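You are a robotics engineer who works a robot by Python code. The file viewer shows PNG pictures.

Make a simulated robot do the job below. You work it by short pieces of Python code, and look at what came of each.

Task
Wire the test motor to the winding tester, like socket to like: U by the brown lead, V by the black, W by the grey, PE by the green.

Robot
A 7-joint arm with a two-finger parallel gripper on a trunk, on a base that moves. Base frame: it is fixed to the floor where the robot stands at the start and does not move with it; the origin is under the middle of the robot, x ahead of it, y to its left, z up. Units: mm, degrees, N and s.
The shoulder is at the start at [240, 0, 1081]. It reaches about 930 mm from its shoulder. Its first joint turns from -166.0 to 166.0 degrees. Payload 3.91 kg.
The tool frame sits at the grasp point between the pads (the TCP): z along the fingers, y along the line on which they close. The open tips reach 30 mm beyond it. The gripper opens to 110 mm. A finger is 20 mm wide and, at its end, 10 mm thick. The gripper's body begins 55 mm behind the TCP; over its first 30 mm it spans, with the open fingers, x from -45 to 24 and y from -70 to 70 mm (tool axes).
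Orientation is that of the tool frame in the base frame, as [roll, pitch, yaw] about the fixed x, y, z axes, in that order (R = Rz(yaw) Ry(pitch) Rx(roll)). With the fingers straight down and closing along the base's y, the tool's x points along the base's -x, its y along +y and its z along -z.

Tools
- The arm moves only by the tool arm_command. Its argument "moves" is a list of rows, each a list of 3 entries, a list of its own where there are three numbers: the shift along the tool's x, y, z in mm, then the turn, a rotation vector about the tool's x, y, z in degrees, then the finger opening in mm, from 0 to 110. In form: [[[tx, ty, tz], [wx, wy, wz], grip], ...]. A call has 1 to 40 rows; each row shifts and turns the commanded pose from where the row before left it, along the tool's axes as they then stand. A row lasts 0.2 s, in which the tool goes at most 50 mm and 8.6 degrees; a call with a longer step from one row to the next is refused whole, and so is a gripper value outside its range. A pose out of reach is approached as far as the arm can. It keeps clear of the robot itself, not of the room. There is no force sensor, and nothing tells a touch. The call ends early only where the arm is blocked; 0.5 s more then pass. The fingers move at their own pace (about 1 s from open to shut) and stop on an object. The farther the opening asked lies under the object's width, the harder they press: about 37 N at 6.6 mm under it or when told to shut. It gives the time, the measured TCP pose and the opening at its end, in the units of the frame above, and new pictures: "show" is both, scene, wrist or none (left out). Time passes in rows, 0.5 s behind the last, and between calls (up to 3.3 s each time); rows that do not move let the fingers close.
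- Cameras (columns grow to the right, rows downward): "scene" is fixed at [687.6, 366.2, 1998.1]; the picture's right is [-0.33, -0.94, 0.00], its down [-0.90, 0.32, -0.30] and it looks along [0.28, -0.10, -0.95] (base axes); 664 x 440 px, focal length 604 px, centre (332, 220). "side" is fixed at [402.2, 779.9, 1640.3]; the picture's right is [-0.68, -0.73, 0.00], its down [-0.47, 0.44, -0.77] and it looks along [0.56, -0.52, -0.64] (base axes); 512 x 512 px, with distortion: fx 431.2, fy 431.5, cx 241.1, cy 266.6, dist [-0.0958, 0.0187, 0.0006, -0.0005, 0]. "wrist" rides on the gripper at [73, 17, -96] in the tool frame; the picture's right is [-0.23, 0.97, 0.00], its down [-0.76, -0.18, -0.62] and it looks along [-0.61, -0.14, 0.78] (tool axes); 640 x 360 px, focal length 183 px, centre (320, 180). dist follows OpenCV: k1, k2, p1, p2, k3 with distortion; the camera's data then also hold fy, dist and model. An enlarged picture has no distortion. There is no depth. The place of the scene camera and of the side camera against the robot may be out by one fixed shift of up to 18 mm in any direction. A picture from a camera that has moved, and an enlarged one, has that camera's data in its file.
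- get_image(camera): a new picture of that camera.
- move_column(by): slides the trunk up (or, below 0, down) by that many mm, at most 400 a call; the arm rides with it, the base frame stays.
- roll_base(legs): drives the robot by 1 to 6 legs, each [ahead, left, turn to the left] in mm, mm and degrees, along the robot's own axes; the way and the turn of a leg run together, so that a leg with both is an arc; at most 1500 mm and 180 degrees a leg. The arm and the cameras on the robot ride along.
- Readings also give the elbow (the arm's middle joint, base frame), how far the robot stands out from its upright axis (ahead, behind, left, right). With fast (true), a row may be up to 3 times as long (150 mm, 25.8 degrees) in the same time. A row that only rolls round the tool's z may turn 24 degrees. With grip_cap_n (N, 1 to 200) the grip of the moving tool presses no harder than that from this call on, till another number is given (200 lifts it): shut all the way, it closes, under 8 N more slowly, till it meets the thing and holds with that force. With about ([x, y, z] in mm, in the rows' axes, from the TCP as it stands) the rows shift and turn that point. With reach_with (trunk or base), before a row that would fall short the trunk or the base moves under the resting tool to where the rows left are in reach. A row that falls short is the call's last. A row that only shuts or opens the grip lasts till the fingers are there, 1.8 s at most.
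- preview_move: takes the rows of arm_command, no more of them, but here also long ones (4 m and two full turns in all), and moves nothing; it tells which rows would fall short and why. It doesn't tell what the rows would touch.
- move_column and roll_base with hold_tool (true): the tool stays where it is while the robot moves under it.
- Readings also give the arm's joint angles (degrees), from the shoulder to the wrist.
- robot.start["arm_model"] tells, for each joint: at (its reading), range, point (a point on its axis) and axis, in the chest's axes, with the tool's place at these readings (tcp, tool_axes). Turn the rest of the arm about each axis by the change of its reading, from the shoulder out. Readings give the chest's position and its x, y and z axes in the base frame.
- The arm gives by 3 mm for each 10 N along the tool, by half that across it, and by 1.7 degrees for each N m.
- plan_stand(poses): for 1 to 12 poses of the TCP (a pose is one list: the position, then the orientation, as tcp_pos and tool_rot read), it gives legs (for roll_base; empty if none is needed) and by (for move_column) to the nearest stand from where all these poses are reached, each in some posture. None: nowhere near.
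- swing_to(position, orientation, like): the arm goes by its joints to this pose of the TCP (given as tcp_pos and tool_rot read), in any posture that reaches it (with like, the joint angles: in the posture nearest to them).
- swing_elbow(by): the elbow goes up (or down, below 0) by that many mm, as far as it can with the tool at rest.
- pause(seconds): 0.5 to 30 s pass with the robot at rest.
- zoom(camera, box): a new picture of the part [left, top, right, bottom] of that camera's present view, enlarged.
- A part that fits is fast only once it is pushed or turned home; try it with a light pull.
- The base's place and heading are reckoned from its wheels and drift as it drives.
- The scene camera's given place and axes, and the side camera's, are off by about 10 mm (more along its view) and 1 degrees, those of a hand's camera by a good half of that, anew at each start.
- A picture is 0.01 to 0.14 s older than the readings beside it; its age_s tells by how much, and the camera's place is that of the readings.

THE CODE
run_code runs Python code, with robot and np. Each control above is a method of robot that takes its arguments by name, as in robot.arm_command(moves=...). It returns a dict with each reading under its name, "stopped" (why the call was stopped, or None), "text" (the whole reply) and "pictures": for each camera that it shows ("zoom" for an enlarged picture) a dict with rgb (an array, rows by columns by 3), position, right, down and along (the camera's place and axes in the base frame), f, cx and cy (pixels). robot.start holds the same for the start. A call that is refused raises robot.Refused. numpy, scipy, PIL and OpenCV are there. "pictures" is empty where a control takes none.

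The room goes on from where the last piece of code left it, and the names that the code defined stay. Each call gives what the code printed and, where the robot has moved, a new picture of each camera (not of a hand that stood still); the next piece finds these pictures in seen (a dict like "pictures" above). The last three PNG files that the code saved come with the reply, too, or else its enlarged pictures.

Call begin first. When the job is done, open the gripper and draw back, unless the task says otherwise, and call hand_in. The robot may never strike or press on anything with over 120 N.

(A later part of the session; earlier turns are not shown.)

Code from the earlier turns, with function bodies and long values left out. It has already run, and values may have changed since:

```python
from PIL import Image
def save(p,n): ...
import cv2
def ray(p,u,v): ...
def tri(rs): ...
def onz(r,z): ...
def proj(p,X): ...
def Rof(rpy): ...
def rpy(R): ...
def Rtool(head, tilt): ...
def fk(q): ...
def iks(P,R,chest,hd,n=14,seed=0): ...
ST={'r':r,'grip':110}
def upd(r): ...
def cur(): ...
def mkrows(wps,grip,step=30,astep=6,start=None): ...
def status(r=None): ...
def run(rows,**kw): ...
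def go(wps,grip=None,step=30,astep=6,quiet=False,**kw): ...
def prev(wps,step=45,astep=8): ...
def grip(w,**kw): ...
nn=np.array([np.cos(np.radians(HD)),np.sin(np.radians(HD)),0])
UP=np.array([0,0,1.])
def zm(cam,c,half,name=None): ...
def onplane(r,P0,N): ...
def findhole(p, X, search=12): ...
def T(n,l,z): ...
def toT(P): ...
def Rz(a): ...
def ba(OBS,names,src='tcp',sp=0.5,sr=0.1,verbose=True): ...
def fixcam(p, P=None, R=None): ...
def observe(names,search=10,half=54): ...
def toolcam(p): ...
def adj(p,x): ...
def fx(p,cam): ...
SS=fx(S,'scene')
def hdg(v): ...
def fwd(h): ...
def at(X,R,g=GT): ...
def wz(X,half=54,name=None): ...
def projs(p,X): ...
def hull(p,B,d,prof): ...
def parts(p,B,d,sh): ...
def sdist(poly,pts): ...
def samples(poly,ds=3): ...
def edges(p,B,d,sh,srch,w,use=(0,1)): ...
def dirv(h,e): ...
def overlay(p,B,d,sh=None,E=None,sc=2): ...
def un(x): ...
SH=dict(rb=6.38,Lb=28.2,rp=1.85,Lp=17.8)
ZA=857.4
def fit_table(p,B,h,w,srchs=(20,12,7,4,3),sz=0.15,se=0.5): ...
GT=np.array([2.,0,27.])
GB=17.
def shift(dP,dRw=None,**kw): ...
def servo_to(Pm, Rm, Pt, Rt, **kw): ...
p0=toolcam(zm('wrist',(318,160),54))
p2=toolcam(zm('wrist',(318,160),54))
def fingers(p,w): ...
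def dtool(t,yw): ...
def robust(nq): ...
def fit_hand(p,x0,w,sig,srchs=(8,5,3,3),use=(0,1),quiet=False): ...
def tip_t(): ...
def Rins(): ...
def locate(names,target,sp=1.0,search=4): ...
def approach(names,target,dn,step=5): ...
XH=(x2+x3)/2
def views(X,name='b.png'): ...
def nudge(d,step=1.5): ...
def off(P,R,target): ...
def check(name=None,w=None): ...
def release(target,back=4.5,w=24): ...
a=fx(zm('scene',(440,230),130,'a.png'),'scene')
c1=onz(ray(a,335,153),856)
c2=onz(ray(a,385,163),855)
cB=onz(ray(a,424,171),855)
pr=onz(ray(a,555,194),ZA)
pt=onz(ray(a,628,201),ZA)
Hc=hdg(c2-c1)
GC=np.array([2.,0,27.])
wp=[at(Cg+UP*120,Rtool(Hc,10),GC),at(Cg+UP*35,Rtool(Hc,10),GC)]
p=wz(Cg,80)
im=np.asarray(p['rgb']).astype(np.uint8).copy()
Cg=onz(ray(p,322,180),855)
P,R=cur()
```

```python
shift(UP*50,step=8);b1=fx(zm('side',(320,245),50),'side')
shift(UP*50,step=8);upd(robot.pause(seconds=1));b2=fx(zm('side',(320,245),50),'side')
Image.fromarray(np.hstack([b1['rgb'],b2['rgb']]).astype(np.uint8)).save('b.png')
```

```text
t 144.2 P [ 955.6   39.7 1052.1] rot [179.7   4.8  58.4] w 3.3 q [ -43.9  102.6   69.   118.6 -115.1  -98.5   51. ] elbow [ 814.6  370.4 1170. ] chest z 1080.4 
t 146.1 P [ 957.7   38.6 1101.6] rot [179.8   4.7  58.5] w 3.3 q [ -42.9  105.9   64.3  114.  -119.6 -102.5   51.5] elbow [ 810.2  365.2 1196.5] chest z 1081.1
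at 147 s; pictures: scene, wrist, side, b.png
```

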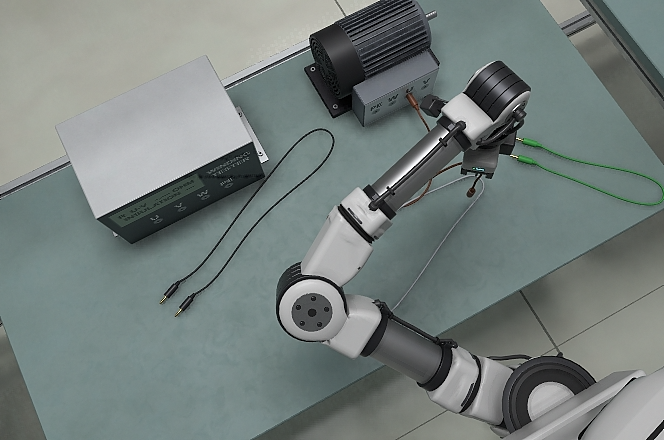

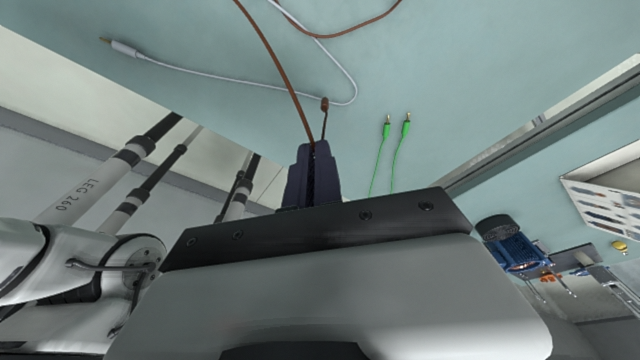

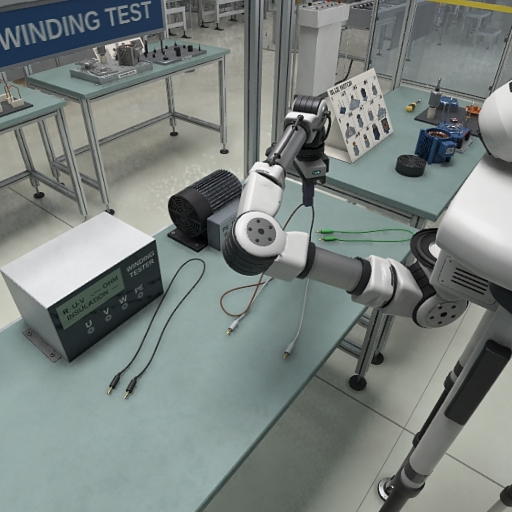

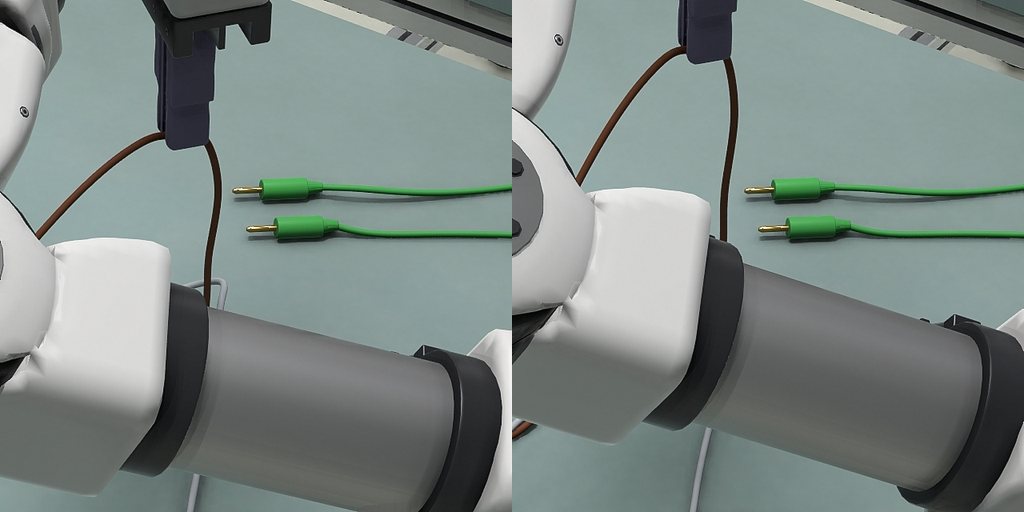

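```python
zm('wrist',(325,110),54,'a.png')
P,R=cur();Hh=P+R@GC;print(toT(Hh))
fc=fwd(Hc);A0=np.array([Hh[0],Hh[1],0])+fc*150
wp=[at(A0+UP*Hh[2],R,GC)]
go(wp,step=12);upd(robot.pause(seconds=1.5))
wp=[at(A0-fc*s+UP*z,R,GC) for s,z in [(5,1055),(30,1030),(70,1000),(110,960),(140,915),(158,880),(165,864)]]
go(wp,step=8);upd(robot.pause(seconds=0.5))
b2=fx(zm('side',(330,262),50,'b.png'),'side')
```

```text
[ 951.7 -112.  1074.2]
t 154.2 P [ 878.7  -89.2 1102.7] rot [179.7   4.8  58.5] w 3.3 q [ -25.8  110.6   64.3  119.  -123.1  -96.3   29.6] elbow [ 864.7  277.5 1223.5] chest z 1081.3 
t 163.8 P [964.2  51.3 889.2] rot [179.8   4.8  58.4] w 3.3 q [-46.4  89.4  89.1 124.5 -93.7 -88.   52.7] elbow [ 808.2  390.5 1087.2] chest z 1089.6
at 164 s; pictures: scene, wrist, side, a.png, b.png
```

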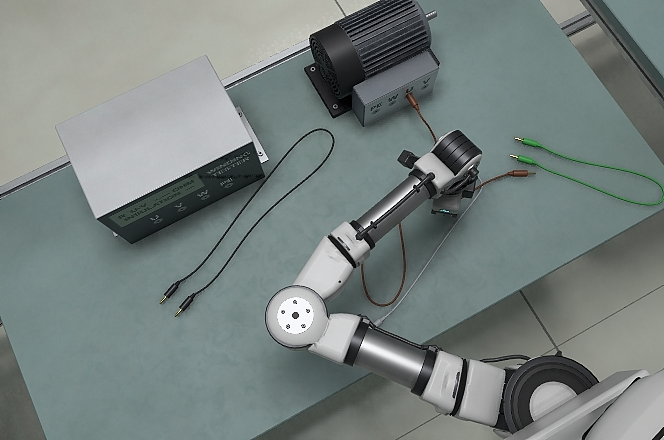

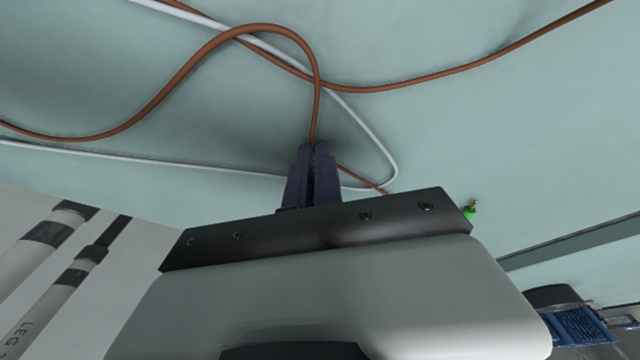

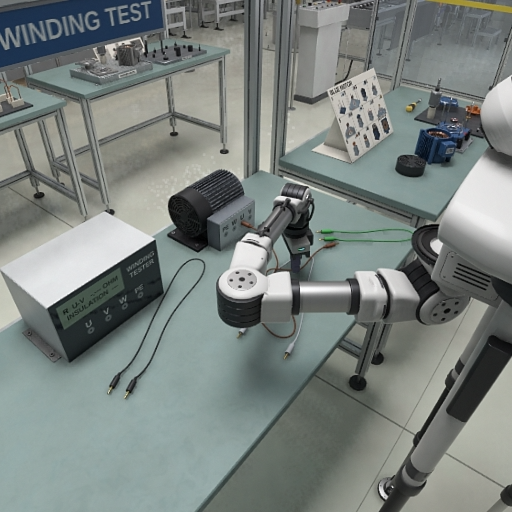

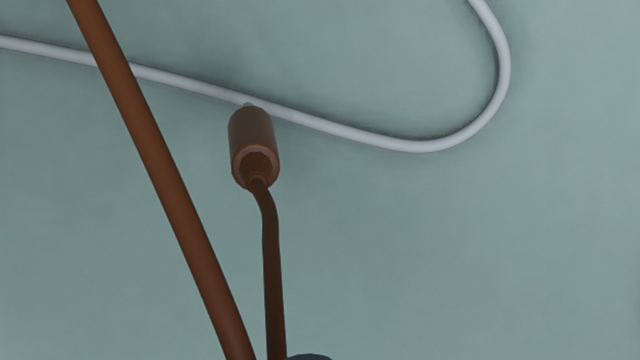

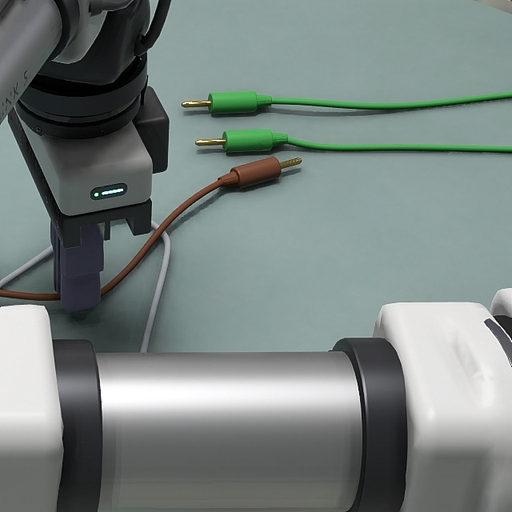

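```python
shift(T(-45,15,0),step=6)
grip(20,grip_cap_n=200)
shift(UP*60,step=15)
wp=[(T(900,200,1080),Rtool(-30,15)),(T(850,400,1080),Rtool(20,15))]
prev(wp);go(wp)
a=fx(zm('scene',(420,230),150,'a.png'),'scene')
```

```text
t 166.3 P [917.6  58.2 890.6] rot [179.7   4.8  58.5] w 3.3 q [-51.2  88.8  88.8 133.4 -93.4 -88.4  48.6] elbow [ 786.7  406.9 1084.3] chest z 1089.6 
t 167.5 P [917.6  58.2 890.6] rot [179.8   4.8  58.5] w 20.4 q [-51.2  88.8  88.8 133.4 -93.4 -88.4  48.6] elbow [ 786.7  406.9 1084.3] chest z 1089.6 
t 168.7 P [918.7  58.8 948.7] rot [179.7   4.7  58.5] w 20.4 q [ -50.6   92.1   79.6  132.2 -101.9  -92.9   48.2] elbow [ 785.9  402.1 1109.5] chest z 1089.6 
every row is in reach
t 174.1 P [ 776.2  529.9 1080.8] rot [ 180.    14.7 -159.9] w 20.4 q [-115.2   97.7   64.7  110.  -104.3  -96.2   -9.9] elbow [ 405.3  424.  1142.8] chest z 1078.0
at 174 s; pictures: scene, wrist, side, a.png
```

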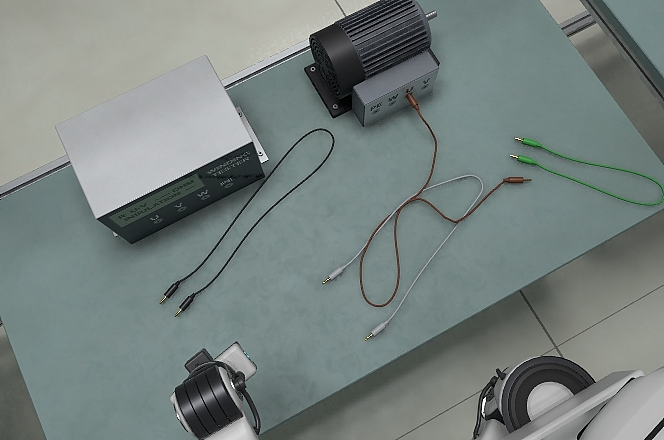

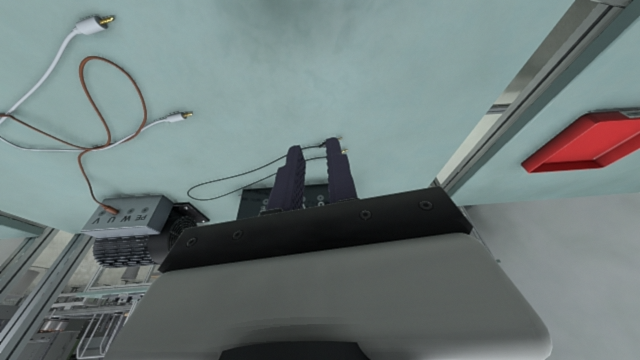

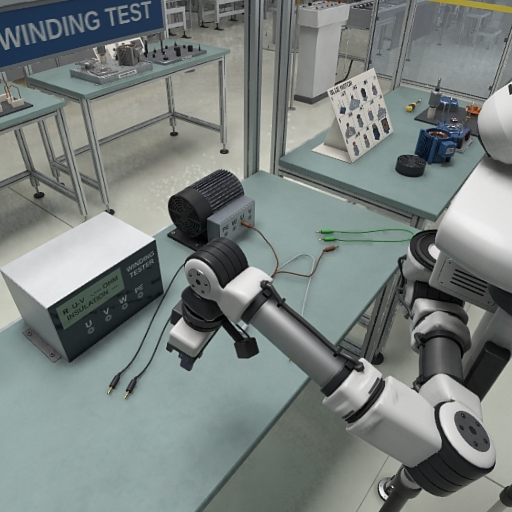

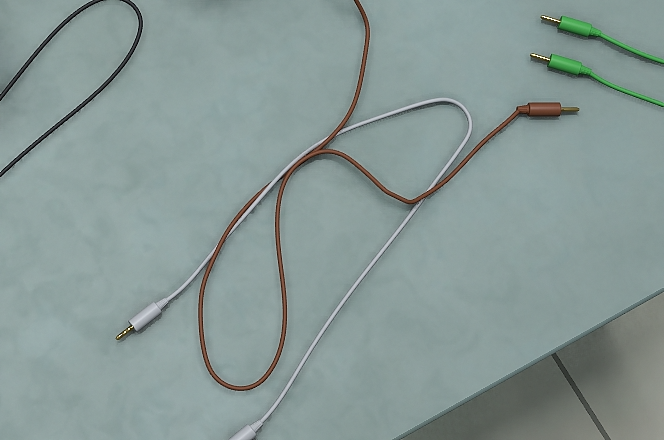

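```python
def scene_plug(tip,rear,name=None):
    t_=onz(ray(SS,*tip),ZA);b_=onz(ray(SS,*rear),ZA);h=hdg(t_-b_);B=t_-fwd(h)*SH['Lp']
    p=fx(zm('scene',proj(SS,B-fwd(h)*8),56),'scene')
    B,h,e,E=fit_table(p,B,h,None,srchs=(10,6,4,2,2),sz=0.05,se=0.1)
    if name: Image.fromarray(overlay(p,B,dirv(h,e),None,None,1)).save(name)
    print('   table frame',toT(B))
    return B,h
def hover(B,H,tilt=25,via=[],w=30,hgt=28):
    G=B-fwd(H)*GB
    wp=list(via)+[at(G+UP*90,Rtool(H,tilt),GT),at(G+UP*hgt,Rtool(H,tilt),GT)]
    r=prev(wp)
    if 'every row is in reach' not in r['text']: return None
    go(wp,grip=w);upd(robot.pause(seconds=0.5))
    p=wz(G+fwd(H)*5);B,H,e,E=fit_table(p,B,H,w,srchs=(25,15,8,5,3))
    Image.fromarray(overlay(p,B,dirv(H,e),None,E)).save('a.png')
    return B,H,p
Bk2,Hk2=scene_plug((175.5,317),(192,296),'b.png')
Bk1,Hk1=scene_plug((160,304),(177.5,283.5))
o=hover(Bk2,Hk2,via=[(T(950,400,1030),Rtool(70,20))])
```

```text
plug B [934.3 600.7 857.4] h 122.1 e 0.0 res 0.12 [67, 76]
   table frame [1016.8  447.1  857.4]
plug B [967.1 621.3 857.4] h 118.9 e 0.0 res 0.56 [44, 73]
   table frame [1052.4  462.4  857.4]
every row is in reach
t 178.8 P [948.1 575.3 908.8] rot [179.9  24.9 -58. ] w 30.3 q [ -77.    98.8   97.3   86.9  -78.1  -96.6 -121.6] elbow [ 635.9  462.4 1131.8] chest z 1081.3 
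plug B [934.5 599.9 857.4] h 122.2 e 0.1 res 0.30 [118, 58]
at 179 s; pictures: scene, wrist, side, b.png, a.png
```

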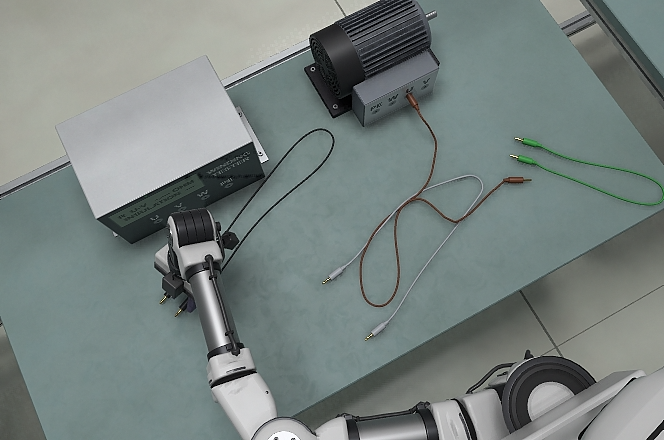

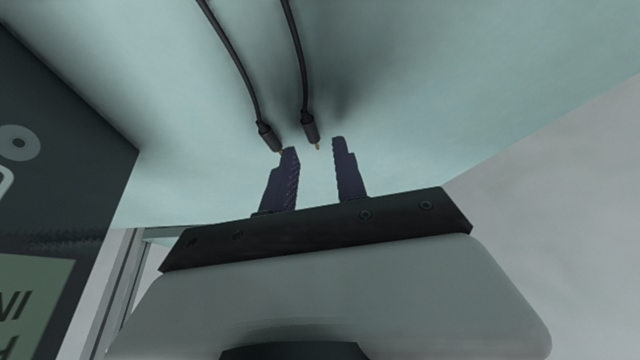

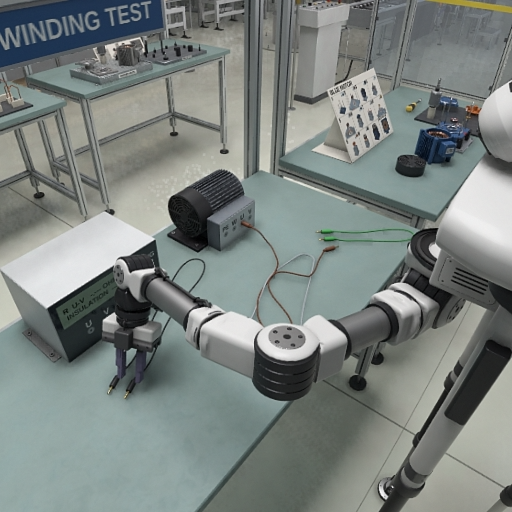

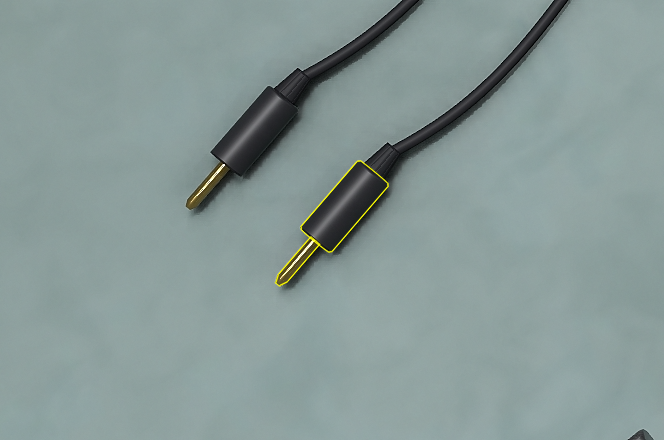

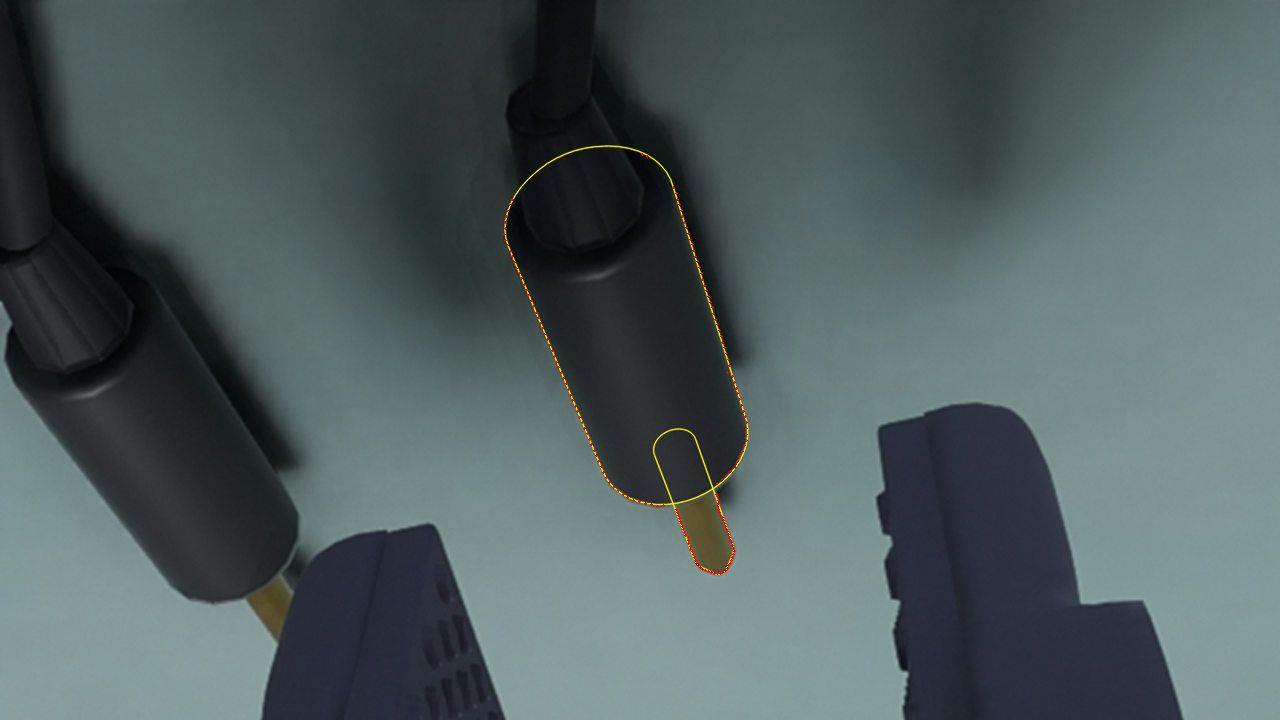

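```python
def pick(B,H,p,tilt=25,lift=15):
    global XH,p0,p2
    w=ST['r']['gripper_width']
    G=B-fwd(H)*GB
    servo_to(p['P'],p['R'],*at(G+UP*6,Rtool(H,tilt),GT))
    p=wz(G+fwd(H)*5);B,H,e,E=fit_table(p,B,H,w,(8,5,3));G=B-fwd(H)*GB
    servo_to(p['P'],p['R'],*at(G,Rtool(H,tilt),GT),step=3)
    p0=toolcam(zm('wrist',(318,160),54))
    X0=np.r_[GT+dtool(tilt,0)*GB,tilt,0]
    x0,E0=fit_hand(p0,X0,w,[1,1,1,.3,1],srchs=(12,8,5,3))
    grip(17);grip(0)
    shift(UP*lift,step=5);upd(robot.pause(seconds=0.5))
    p2=toolcam(zm('wrist',(318,160),54))
    x0[1]=0;x0[4]=0
    x2,E2=fit_hand(p2,x0,ST['r']['gripper_width'],[.7,.3,.7,.5,.3])
    XH=x2
    Image.fromarray(np.hstack([overlay(p0,x0[:3],dtool(*x0[3:]),None,E0,2)[:,330:880],overlay(p2,x2[:3],dtool(*x2[3:]),None,E2,2)[:,330:880]])[:620]).save('a.png')
pick(*o)
```

```text
t 180.7 P [948.4 578.4 890.2] rot [179.9  24.9 -58. ] w 30.3 q [ -76.7   97.    98.3   86.4  -76.5  -95.5 -121.9] elbow [ 636.8  471.  1118.5] chest z 1081.3 
plug B [933.7 602.1 857.5] h 122.4 e 0.3 res 0.44 [123, 49]
t 182.0 P [950.2 577.8 881.6] rot [-179.7   25.2  -57.3] w 30.3 q [ -76.5   96.3   98.8   86.3  -75.6  -95.1 -122.8] elbow [ 639.7  467.3 1114.7] chest z 1081.3 
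in hand [-14.01, 0.48, 32.97, 24.96, -0.35] tip [-30.15, 0.38, 40.48] grip [1.4, 0.59, 25.79] res 0.28 [124, 43]
t 182.8 P [950.1 577.8 881.6] rot [-179.7   25.2  -57.3] w 17.2 q [ -76.5   96.3   98.8   86.3  -75.6  -95.2 -122.8] elbow [ 639.7  467.3 1114.7] chest z 1081.3 
t 183.6 P [950.1 577.8 881.5] rot [-179.7   25.2  -57.3] w 11.5 q [ -76.5   96.3   98.8   86.3  -75.6  -95.2 -122.8] elbow [ 639.7  467.3 1114.7] chest z 1081.3 
t 184.6 P [948.5 578.4 898.4] rot [-179.7   25.2  -57.3] w 11.5 q [ -76.7   96.9   98.1   86.4  -76.1  -95.8 -122.5] elbow [ 636.2  465.2 1125.6] chest z 1087.4 
in hand [-14.1, 0.01, 33.06, 25.07, 0.06] tip [-30.22, 0.03, 40.6] grip [1.3, -0.01, 25.86] res 0.25 [25, 0]
at 185 s; pictures: scene, wrist, side, a.png
```

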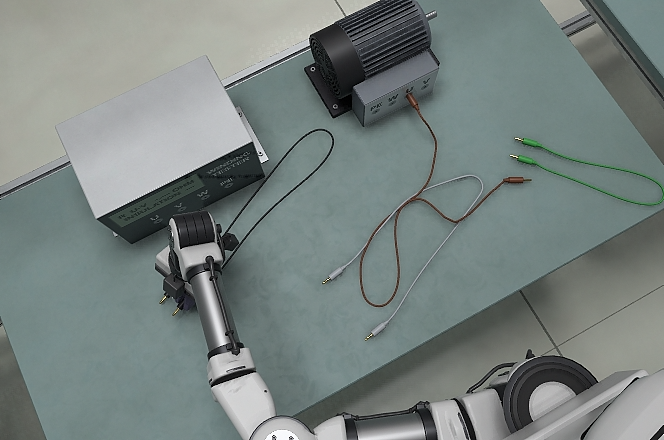

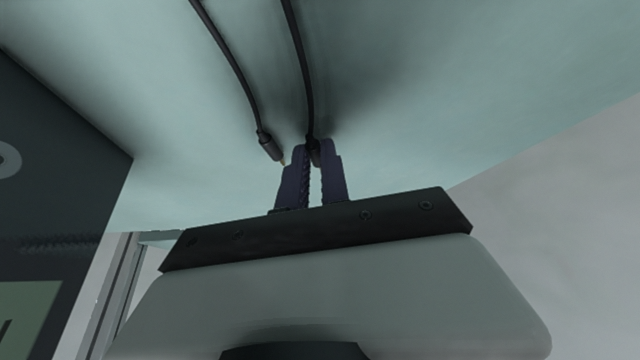

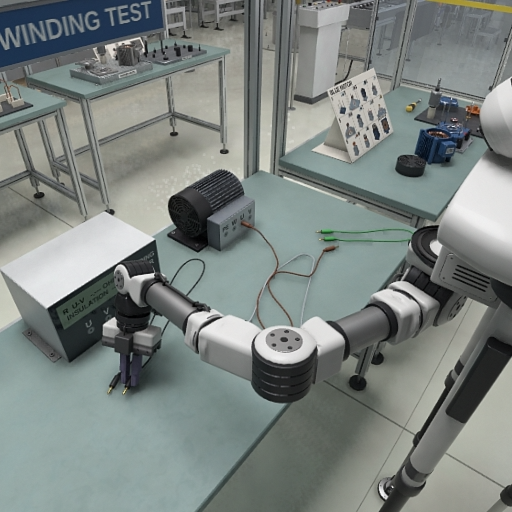

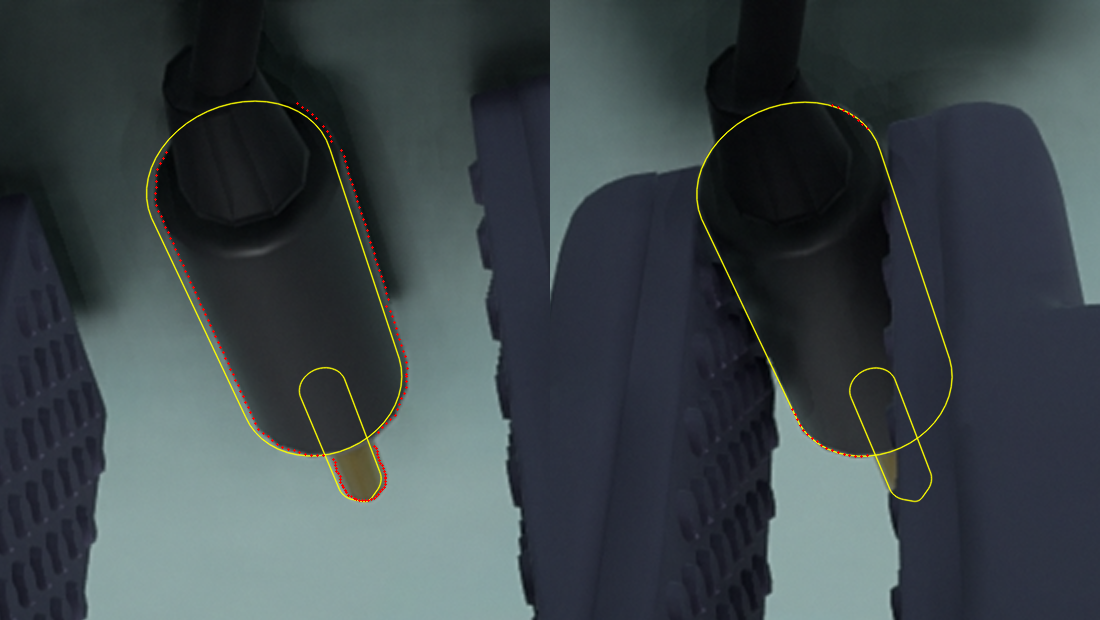

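```python
def grip_t(): return XH[:3]-dtool(XH[3],XH[4])*GB
def place(Gp,h):
    R=Rtool(h,XH[3])
    go([at(np.array([Gp[0],Gp[1],ZA+10]),R,grip_t())],step=10);upd(robot.pause(seconds=0.5))
    P_,R_=cur();servo_to(P_,R_,*at(np.array([Gp[0],Gp[1],ZA+1.0]),R,grip_t()),step=3)
    grip(26);shift(UP*50,step=12)
P,R=cur()
wp=[(P+UP*50,R),at(T(1020,380,950),Rtool(70,25),grip_t()),at(T(1060,250,960),Rtool(9,25),grip_t()),at(T(1100,50,960),Rtool(-5,25),grip_t()),at(T(1105,-225,950),Rtool(0,25),grip_t())]
prev(wp);go(wp,step=15,astep=5)
```

```text
every row is in reach
t 198.2 P [1115.9  -48.   973.9] rot [179.8  24.7 179.7] w 11.5 q [-25.5 104.1  89.5 106.7 -79.8 -79.2 -74.3] elbow [ 884.9  281.4 1173.3] chest z 1085.8
at 198 s; pictures: scene, wrist, side
```

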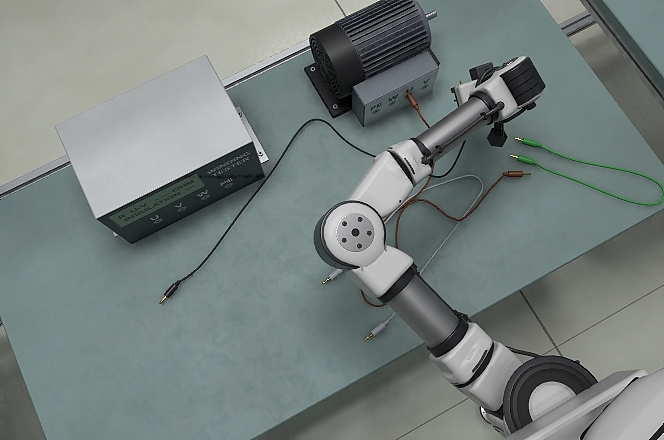

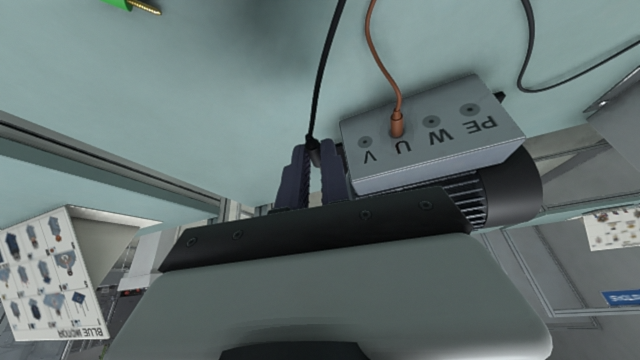

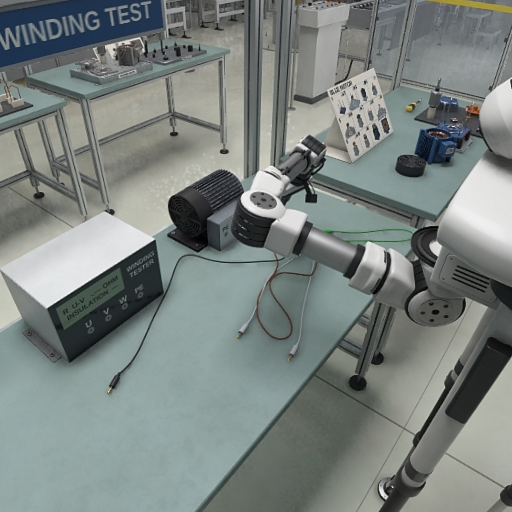

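```python
place(T(1125,-260,0),-10)
o=hover(Bk1,122.,via=[(T(1030,-200,1020),Rtool(0,25)),(T(980,100,1040),Rtool(20,22)),(T(960,400,1030),Rtool(80,20))])
```

```text
t 200.6 P [1143.   -79.5  891.6] rot [-179.5   25.1  170.4] w 11.5 q [-20.8  96.5  96.9 101.5 -72.  -70.3 -66.5] elbow [ 906.7  262.2 1124.5] chest z 1087.3 
t 202.4 P [1141.7  -81.3  882.9] rot [179.9  25.4 170.2] w 11.5 q [-20.6  95.9  97.6 101.6 -70.8 -70.2 -67.1] elbow [ 906.4  260.  1120.6] chest z 1087.3 
t 203.2 P [1141.8  -81.3  882.9] rot [179.9  25.4 170.2] w 25.8 q [-20.6  95.9  97.6 101.6 -70.8 -70.2 -67.1] elbow [ 906.4  260.  1120.6] chest z 1087.3 
t 204.6 P [1142.6  -80.2  933.7] rot [179.9  25.4 170.1] w 25.8 q [-21.2 100.   93.1 101.4 -76.4 -73.3 -64.7] elbow [ 901.1  259.7 1142.4] chest z 1082.8 
every row is in reach
t 212.6 P [982.9 599.2 911.2] rot [179.9  25.3 -58.6] w 29.5 q [ -70.9   95.4   95.1   75.9  -73.9  -97.8 -115.9] elbow [ 674.7  460.2 1114.2] chest z 1085.0 
plug B [967.7 622.3 857.4] h 122.2 e 0.2 res 0.37 [125, 58]
at 213 s; pictures: scene, wrist, side, a.png
```

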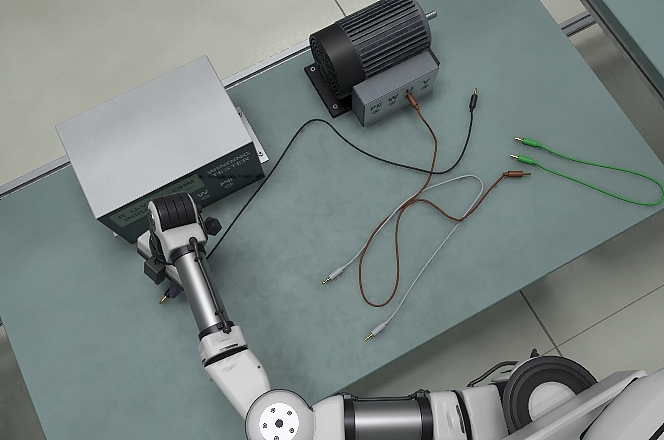

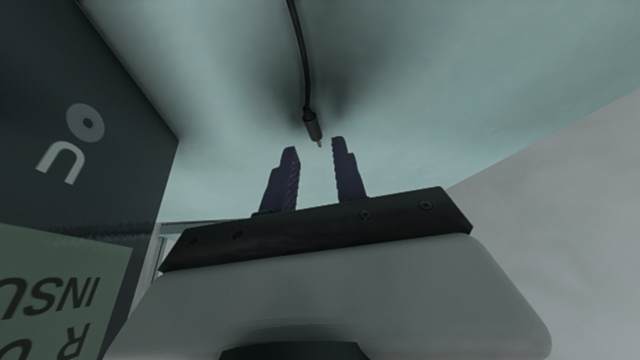

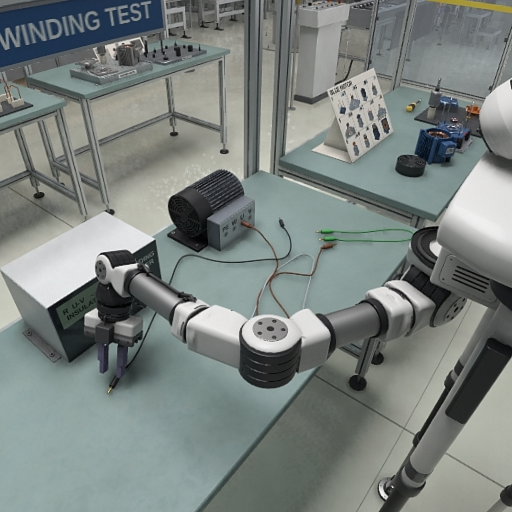

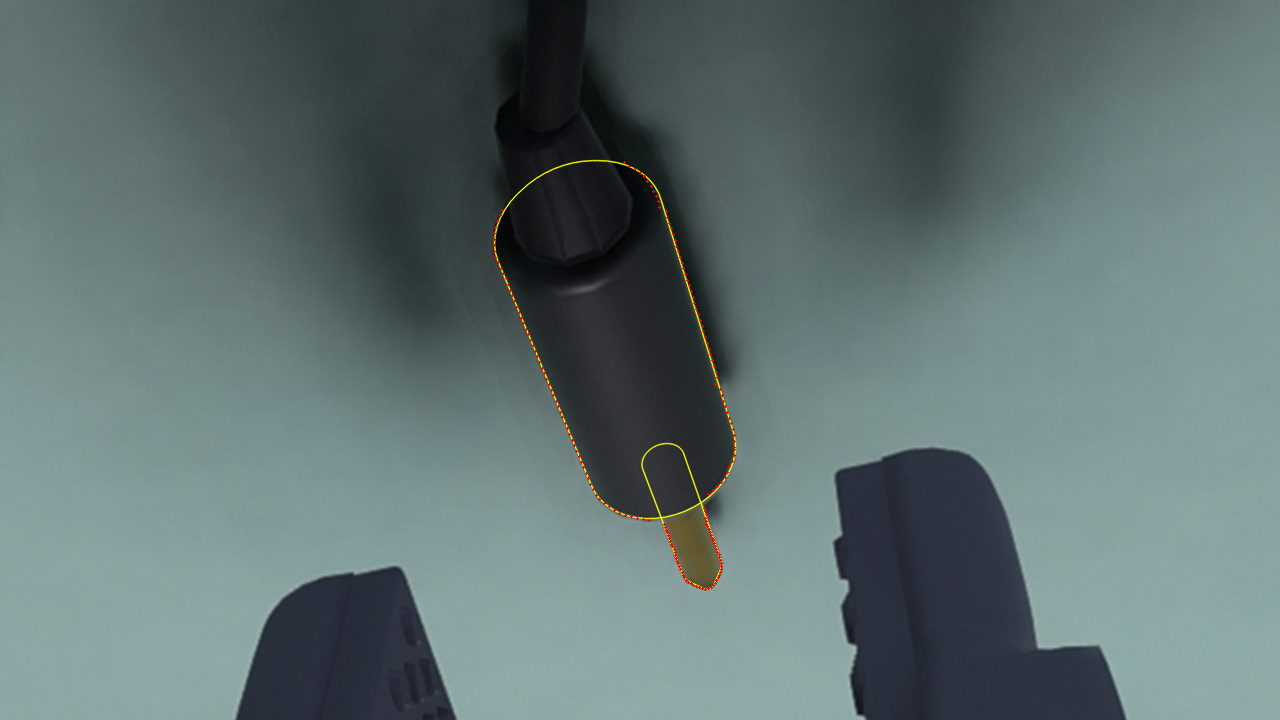

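```python
pick(*o)
P,R=cur()
wp=[(P+UP*35,R),at(T(1050,400,910),Rtool(80,25),grip_t()),at(T(1095,345,900),Rtool(30,25),grip_t()),at(T(1120,335,880),Rtool(25,25),grip_t())]
prev(wp);go(wp,step=12,astep=5)
place(T(1120,335,0),25)
```

```text
t 214.6 P [982.7 599.9 887.8] rot [-179.7   25.   -57.4] w 29.5 q [ -70.9   92.9   96.2   75.5  -72.2  -96.  -117.4] elbow [ 672.3  462.8 1102.6] chest z 1090.7 
plug B [967.3 622.4 857.4] h 122.3 e 0.2 res 0.29 [125, 48]
t 215.7 P [982.4 600.1 883.5] rot [-179.7   25.   -57.4] w 29.5 q [ -70.9   92.4   96.4   75.5  -71.8  -95.8 -117.5] elbow [ 674.1  465.5 1103.1] chest z 1090.7 
in hand [-12.75, 0.14, 33.96, 24.82, -0.25] tip [-28.9, 0.06, 41.43] grip [2.68, 0.21, 26.83] res 0.33 [127, 45]
t 216.5 P [982.4 600.2 883.6] rot [179.9  24.9 -57.6] w 16.6 q [ -70.7   92.4   96.4   75.2  -71.9  -96.  -117.2] elbow [ 676.   462.5 1105.3] chest z 1090.7 
t 217.3 P [982.4 600.2 883.6] rot [179.9  24.9 -57.6] w 11.3 q [ -70.7   92.4   96.4   75.2  -71.9  -96.  -117.2] elbow [ 676.   462.5 1105.3] chest z 1090.7 
t 218.2 P [983.1 601.2 897.7] rot [179.9  24.9 -57.6] w 11.3 q [ -70.8   93.3   95.4   75.3  -72.4  -97.2 -116.7] elbow [ 674.3  457.7 1108.4] chest z 1090.7 
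in hand [-12.81, 0.03, 34.13, 24.92, 0.06] tip [-28.95, 0.05, 41.63] grip [2.61, 0.02, 26.96] res 0.25 [28, 0]
every row is in reach
t 224.4 P [1043.9  502.2  904.2] rot [ 180.    25.1 -155.1] w 11.3 q [-82.2  91.   89.5  98.2 -77.3 -69.2 -34. ] elbow [ 605.3  472.  1090.8] chest z 1082.9 
t 225.3 P [1047.5  500.8  896. ] rot [ 180.    25.1 -155. ] w 11.3 q [-81.8  91.5  90.9  97.9 -77.4 -67.8 -34.6] elbow [ 606.9  474.3 1086.2] chest z 1077.9 
t 227.9 P [1045.2  502.7  883.4] rot [ 180.    24.7 -155.1] w 11.3 q [-81.9  90.4  91.6  97.7 -76.6 -67.5 -34.2] elbow [ 607.2  470.  1082.8] chest z 1078.3 
t 228.4 P [1045.2  502.7  883.4] rot [ 180.    24.7 -155.1] w 25.5 q [-81.9  90.4  91.6  97.7 -76.6 -67.5 -34.2] elbow [ 607.2  470.  1082.8] chest z 1078.3 
t 229.9 P [1045.9  504.1  933.4] rot [ 180.    24.7 -155. ] w 25.5 q [-81.8  92.8  87.5  97.4 -79.8 -71.1 -33.3] elbow [ 604.9  474.3 1107.4] chest z 1085.5
at 230 s; pictures: scene, wrist, side, a.png
```

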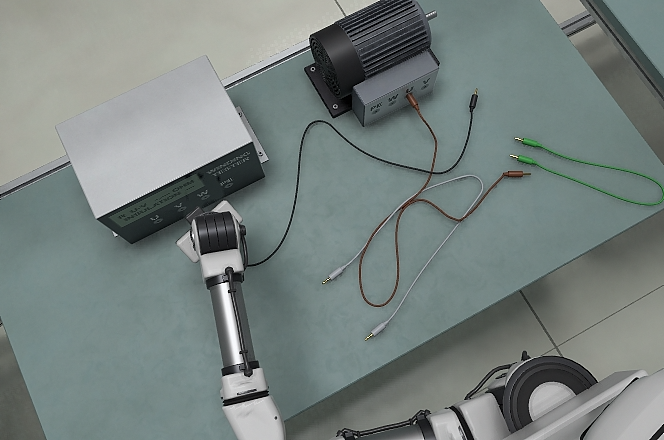

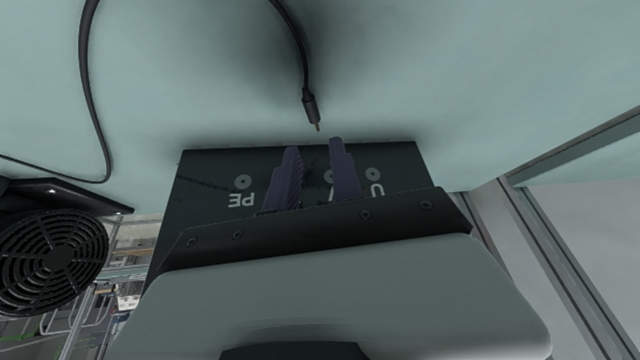

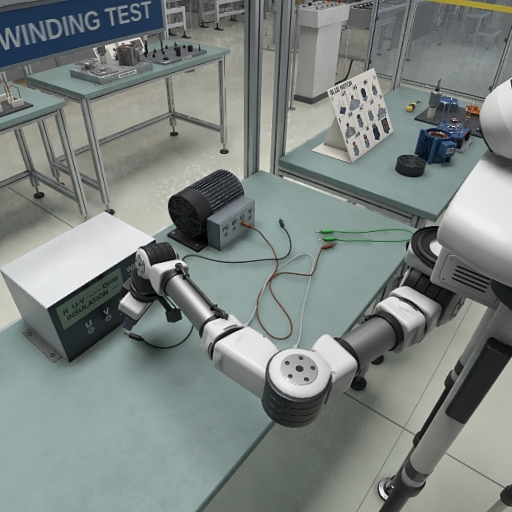

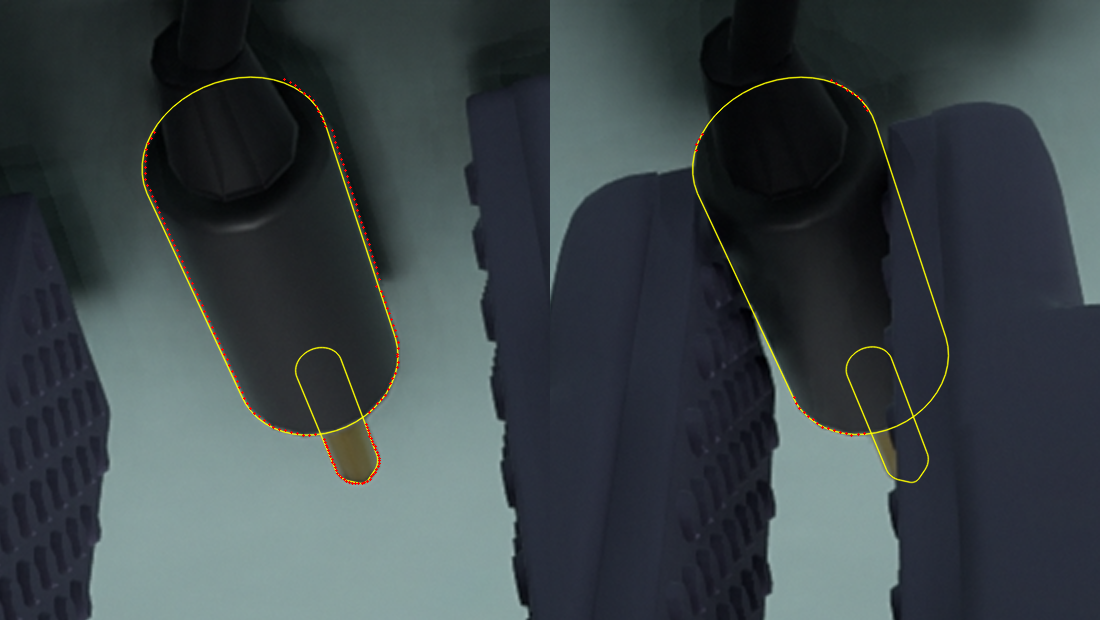

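```python
shift(UP*50-nn*60,step=20)
Bp2,Hp2=scene_plug((531,173.5),(509,174),'b.png')
o=hover(Bp2,Hp2,via=[(T(1000,100,1020),Rtool(-10,22)),(T(960,-150,1010),Rtool(-70,22))],w=28)
```

```text
t 231.1 P [986.3 492.7 984.3] rot [ 179.8   24.8 -155.1] w 25.5 q [-90.9  95.3  82.  107.2 -83.9 -75.2 -33.8] elbow [ 548.4  473.3 1128.3] chest z 1089.2 
plug B [ 967.8 -121.   857.4] h -109.3 e 0.0 res 0.07 [64, 65]
   table frame [ 936.9 -270.9  857.4]
every row is in reach
t 237.2 P [975.7 -96.2 912.4] rot [-179.7   25.7   70.6] w 28.4 q [ -31.6   86.1   83.5  115.  -104.3  -76.9   36.4] elbow [ 871.8  320.9 1050.3] chest z 1070.4 
plug B [ 968.  -121.5  857.4] h -109.3 e 0.3 res 0.22 [126, 59]
at 238 s; pictures: scene, wrist, side, b.png, a.png
```

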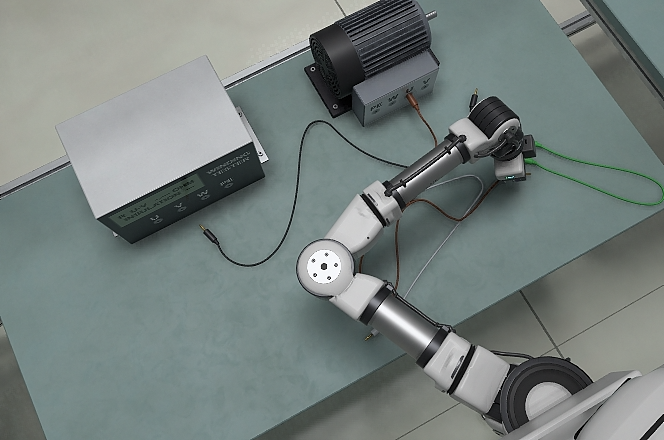

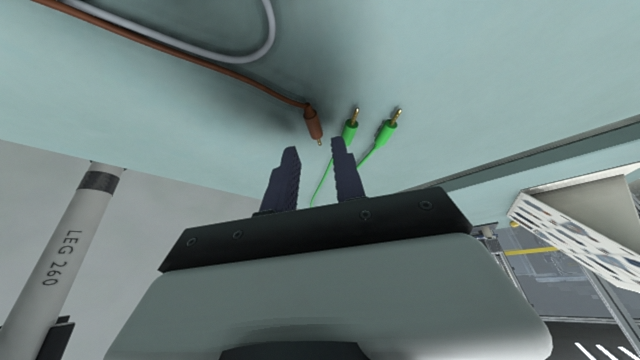

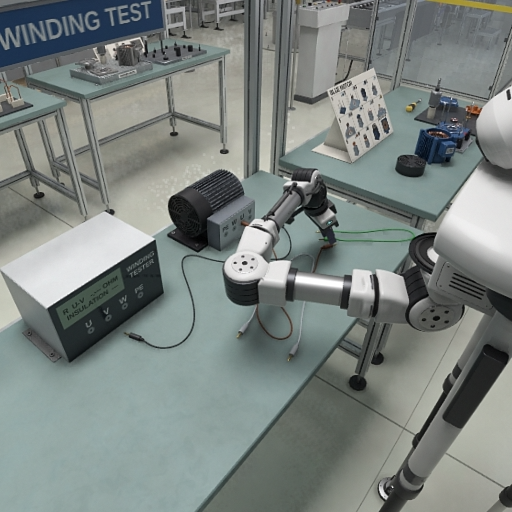

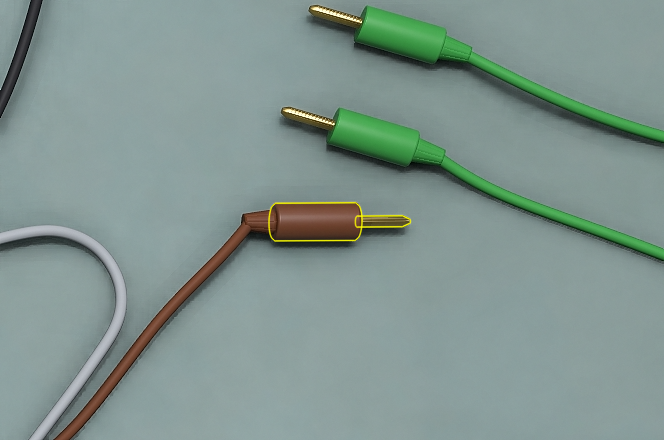

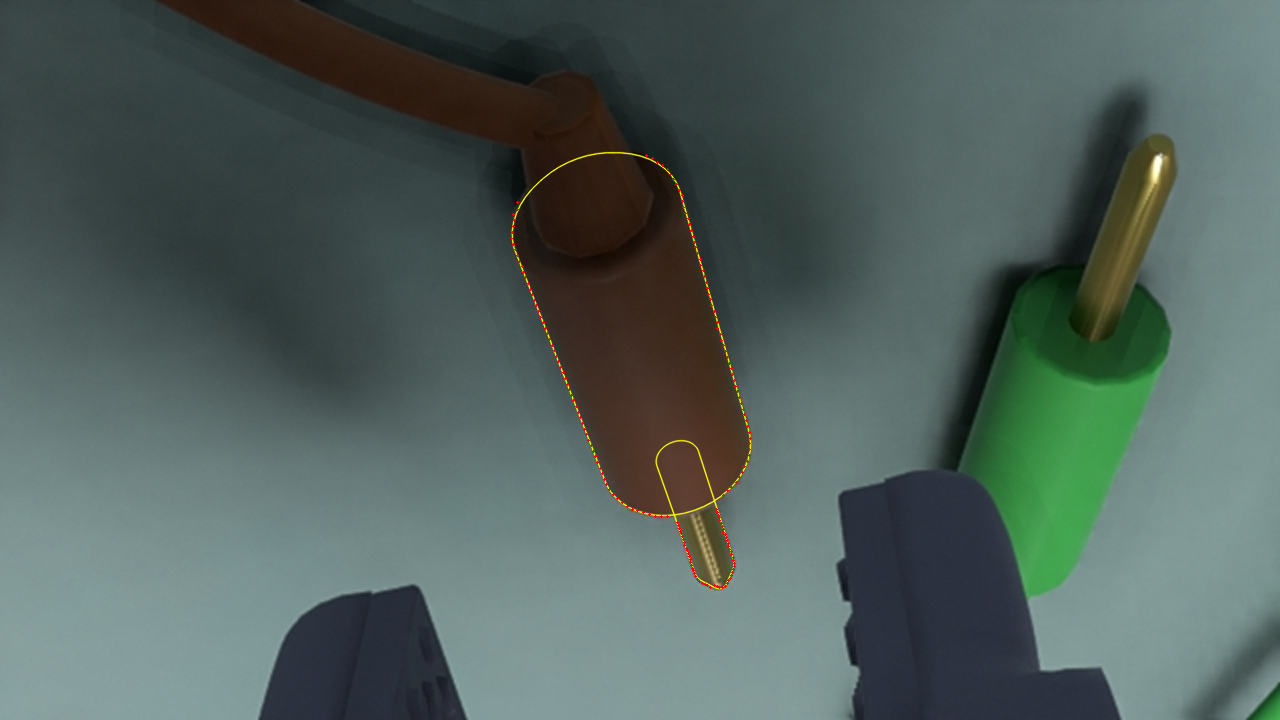

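```python
grip(21)
pick(*o)
```

```text
t 238.5 P [975.6 -96.1 912.7] rot [-179.8   25.5   70.5] w 20.5 q [ -31.6   86.1   83.5  115.  -104.3  -76.9   36.3] elbow [ 871.2  322.7 1051. ] chest z 1070.4 
t 240.1 P [975.8 -96.5 889.3] rot [179.6  24.9  70.9] w 20.5 q [ -31.8   85.3   86.5  115.5 -101.5  -74.5   36.3] elbow [ 870.9  320.6 1044. ] chest z 1070.4 
plug B [ 966.6 -122.2  857.4] h -109.4 e 0.4 res 0.34 [126, 48]
t 241.4 P [977.6 -96.8 883.1] rot [-179.8   25.1   70.6] w 20.5 q [ -31.5   84.8   87.1  114.8 -101.5  -74.8   37.1] elbow [ 873.9  317.3 1040.5] chest z 1070.4 
in hand [-12.75, -0.79, 33.6, 24.78, 0.0] tip [-28.91, -0.79, 41.06] grip [2.69, -0.79, 26.48] res 0.34 [127, 45]
t 242.3 P [977.6 -96.8 883.1] rot [-179.8   25.1   70.6] w 17.5 q [ -31.5   84.8   87.   114.8 -101.5  -74.8   37.1] elbow [ 873.9  317.3 1040.5] chest z 1070.4 
t 243.1 P [977.6 -96.8 883.1] rot [-179.8   25.1   70.6] w 11.6 q [ -31.5   84.8   87.1  114.8 -101.5  -74.8   37.1] elbow [ 873.9  317.3 1040.5] chest z 1070.4 
t 244.1 P [977.5 -96.4 896.6] rot [-179.7   24.8   70.6] w 11.6 q [ -31.4   85.6   85.4  114.9 -102.8  -75.9   36.6] elbow [ 874.   318.9 1047.6] chest z 1070.4 
in hand [-12.85, 0.01, 33.65, 24.91, 0.22] tip [-29.0, 0.08, 41.14] grip [2.56, -0.06, 26.49] res 0.40 [28, 1]
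at 245 s; pictures: scene, wrist, side, a.png
```

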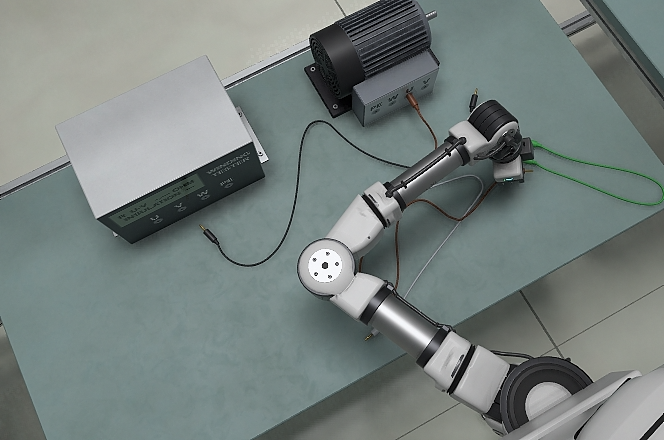

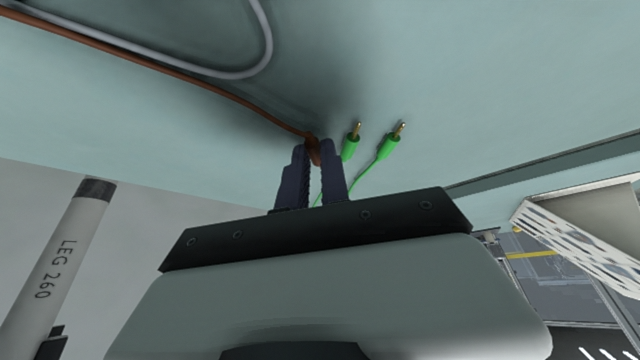

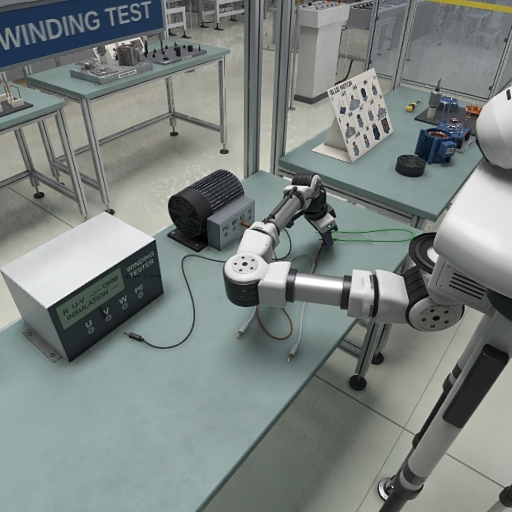

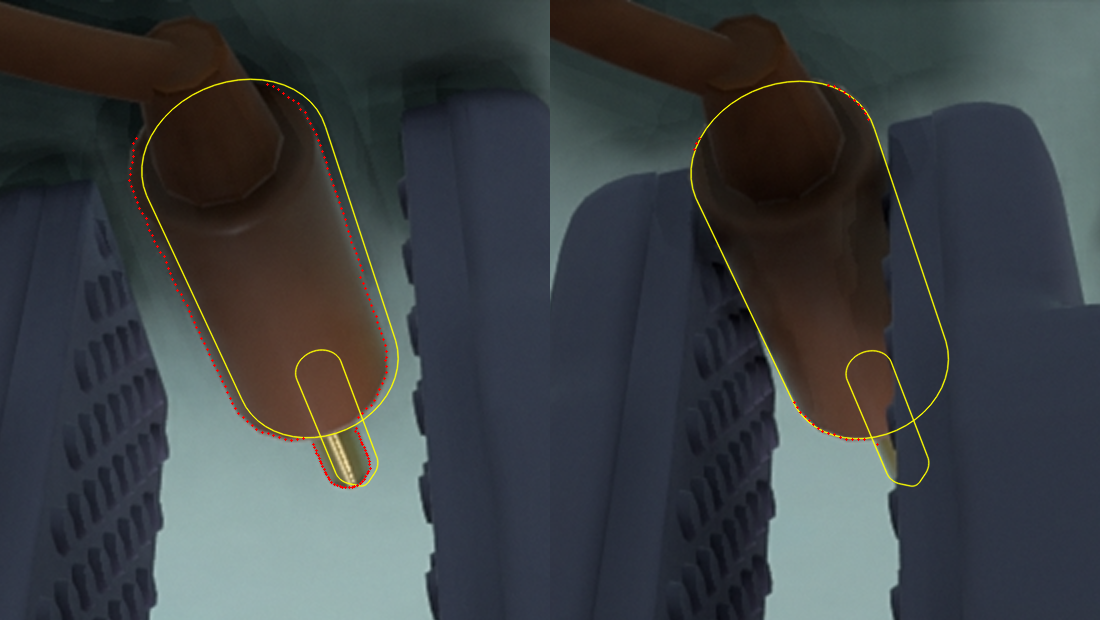

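```python
P,R=cur();g=grip_t()
wp=[(P+UP*60,R),at(T(900,-80,960),Rtool(-110,25),g),at(T(870,150,960),Rtool(-90,25),g),at(T(870,320,960),Rtool(-40,25),g),at(T(920,420,940),Rtool(9,25),g)]
r=prev(wp)
if 'every row' in r['text']: go(wp,step=15,astep=5)
```

```text
every row is in reach
t 256.6 P [834.4 558.7 966.8] rot [ 179.9   24.9 -171.3] w 11.5 q [-112.9   84.8   76.8  110.3  -91.1  -79.3    3.8] elbow [ 416.6  434.4 1064.8] chest z 1089.2
at 257 s; pictures: scene, wrist, side
```

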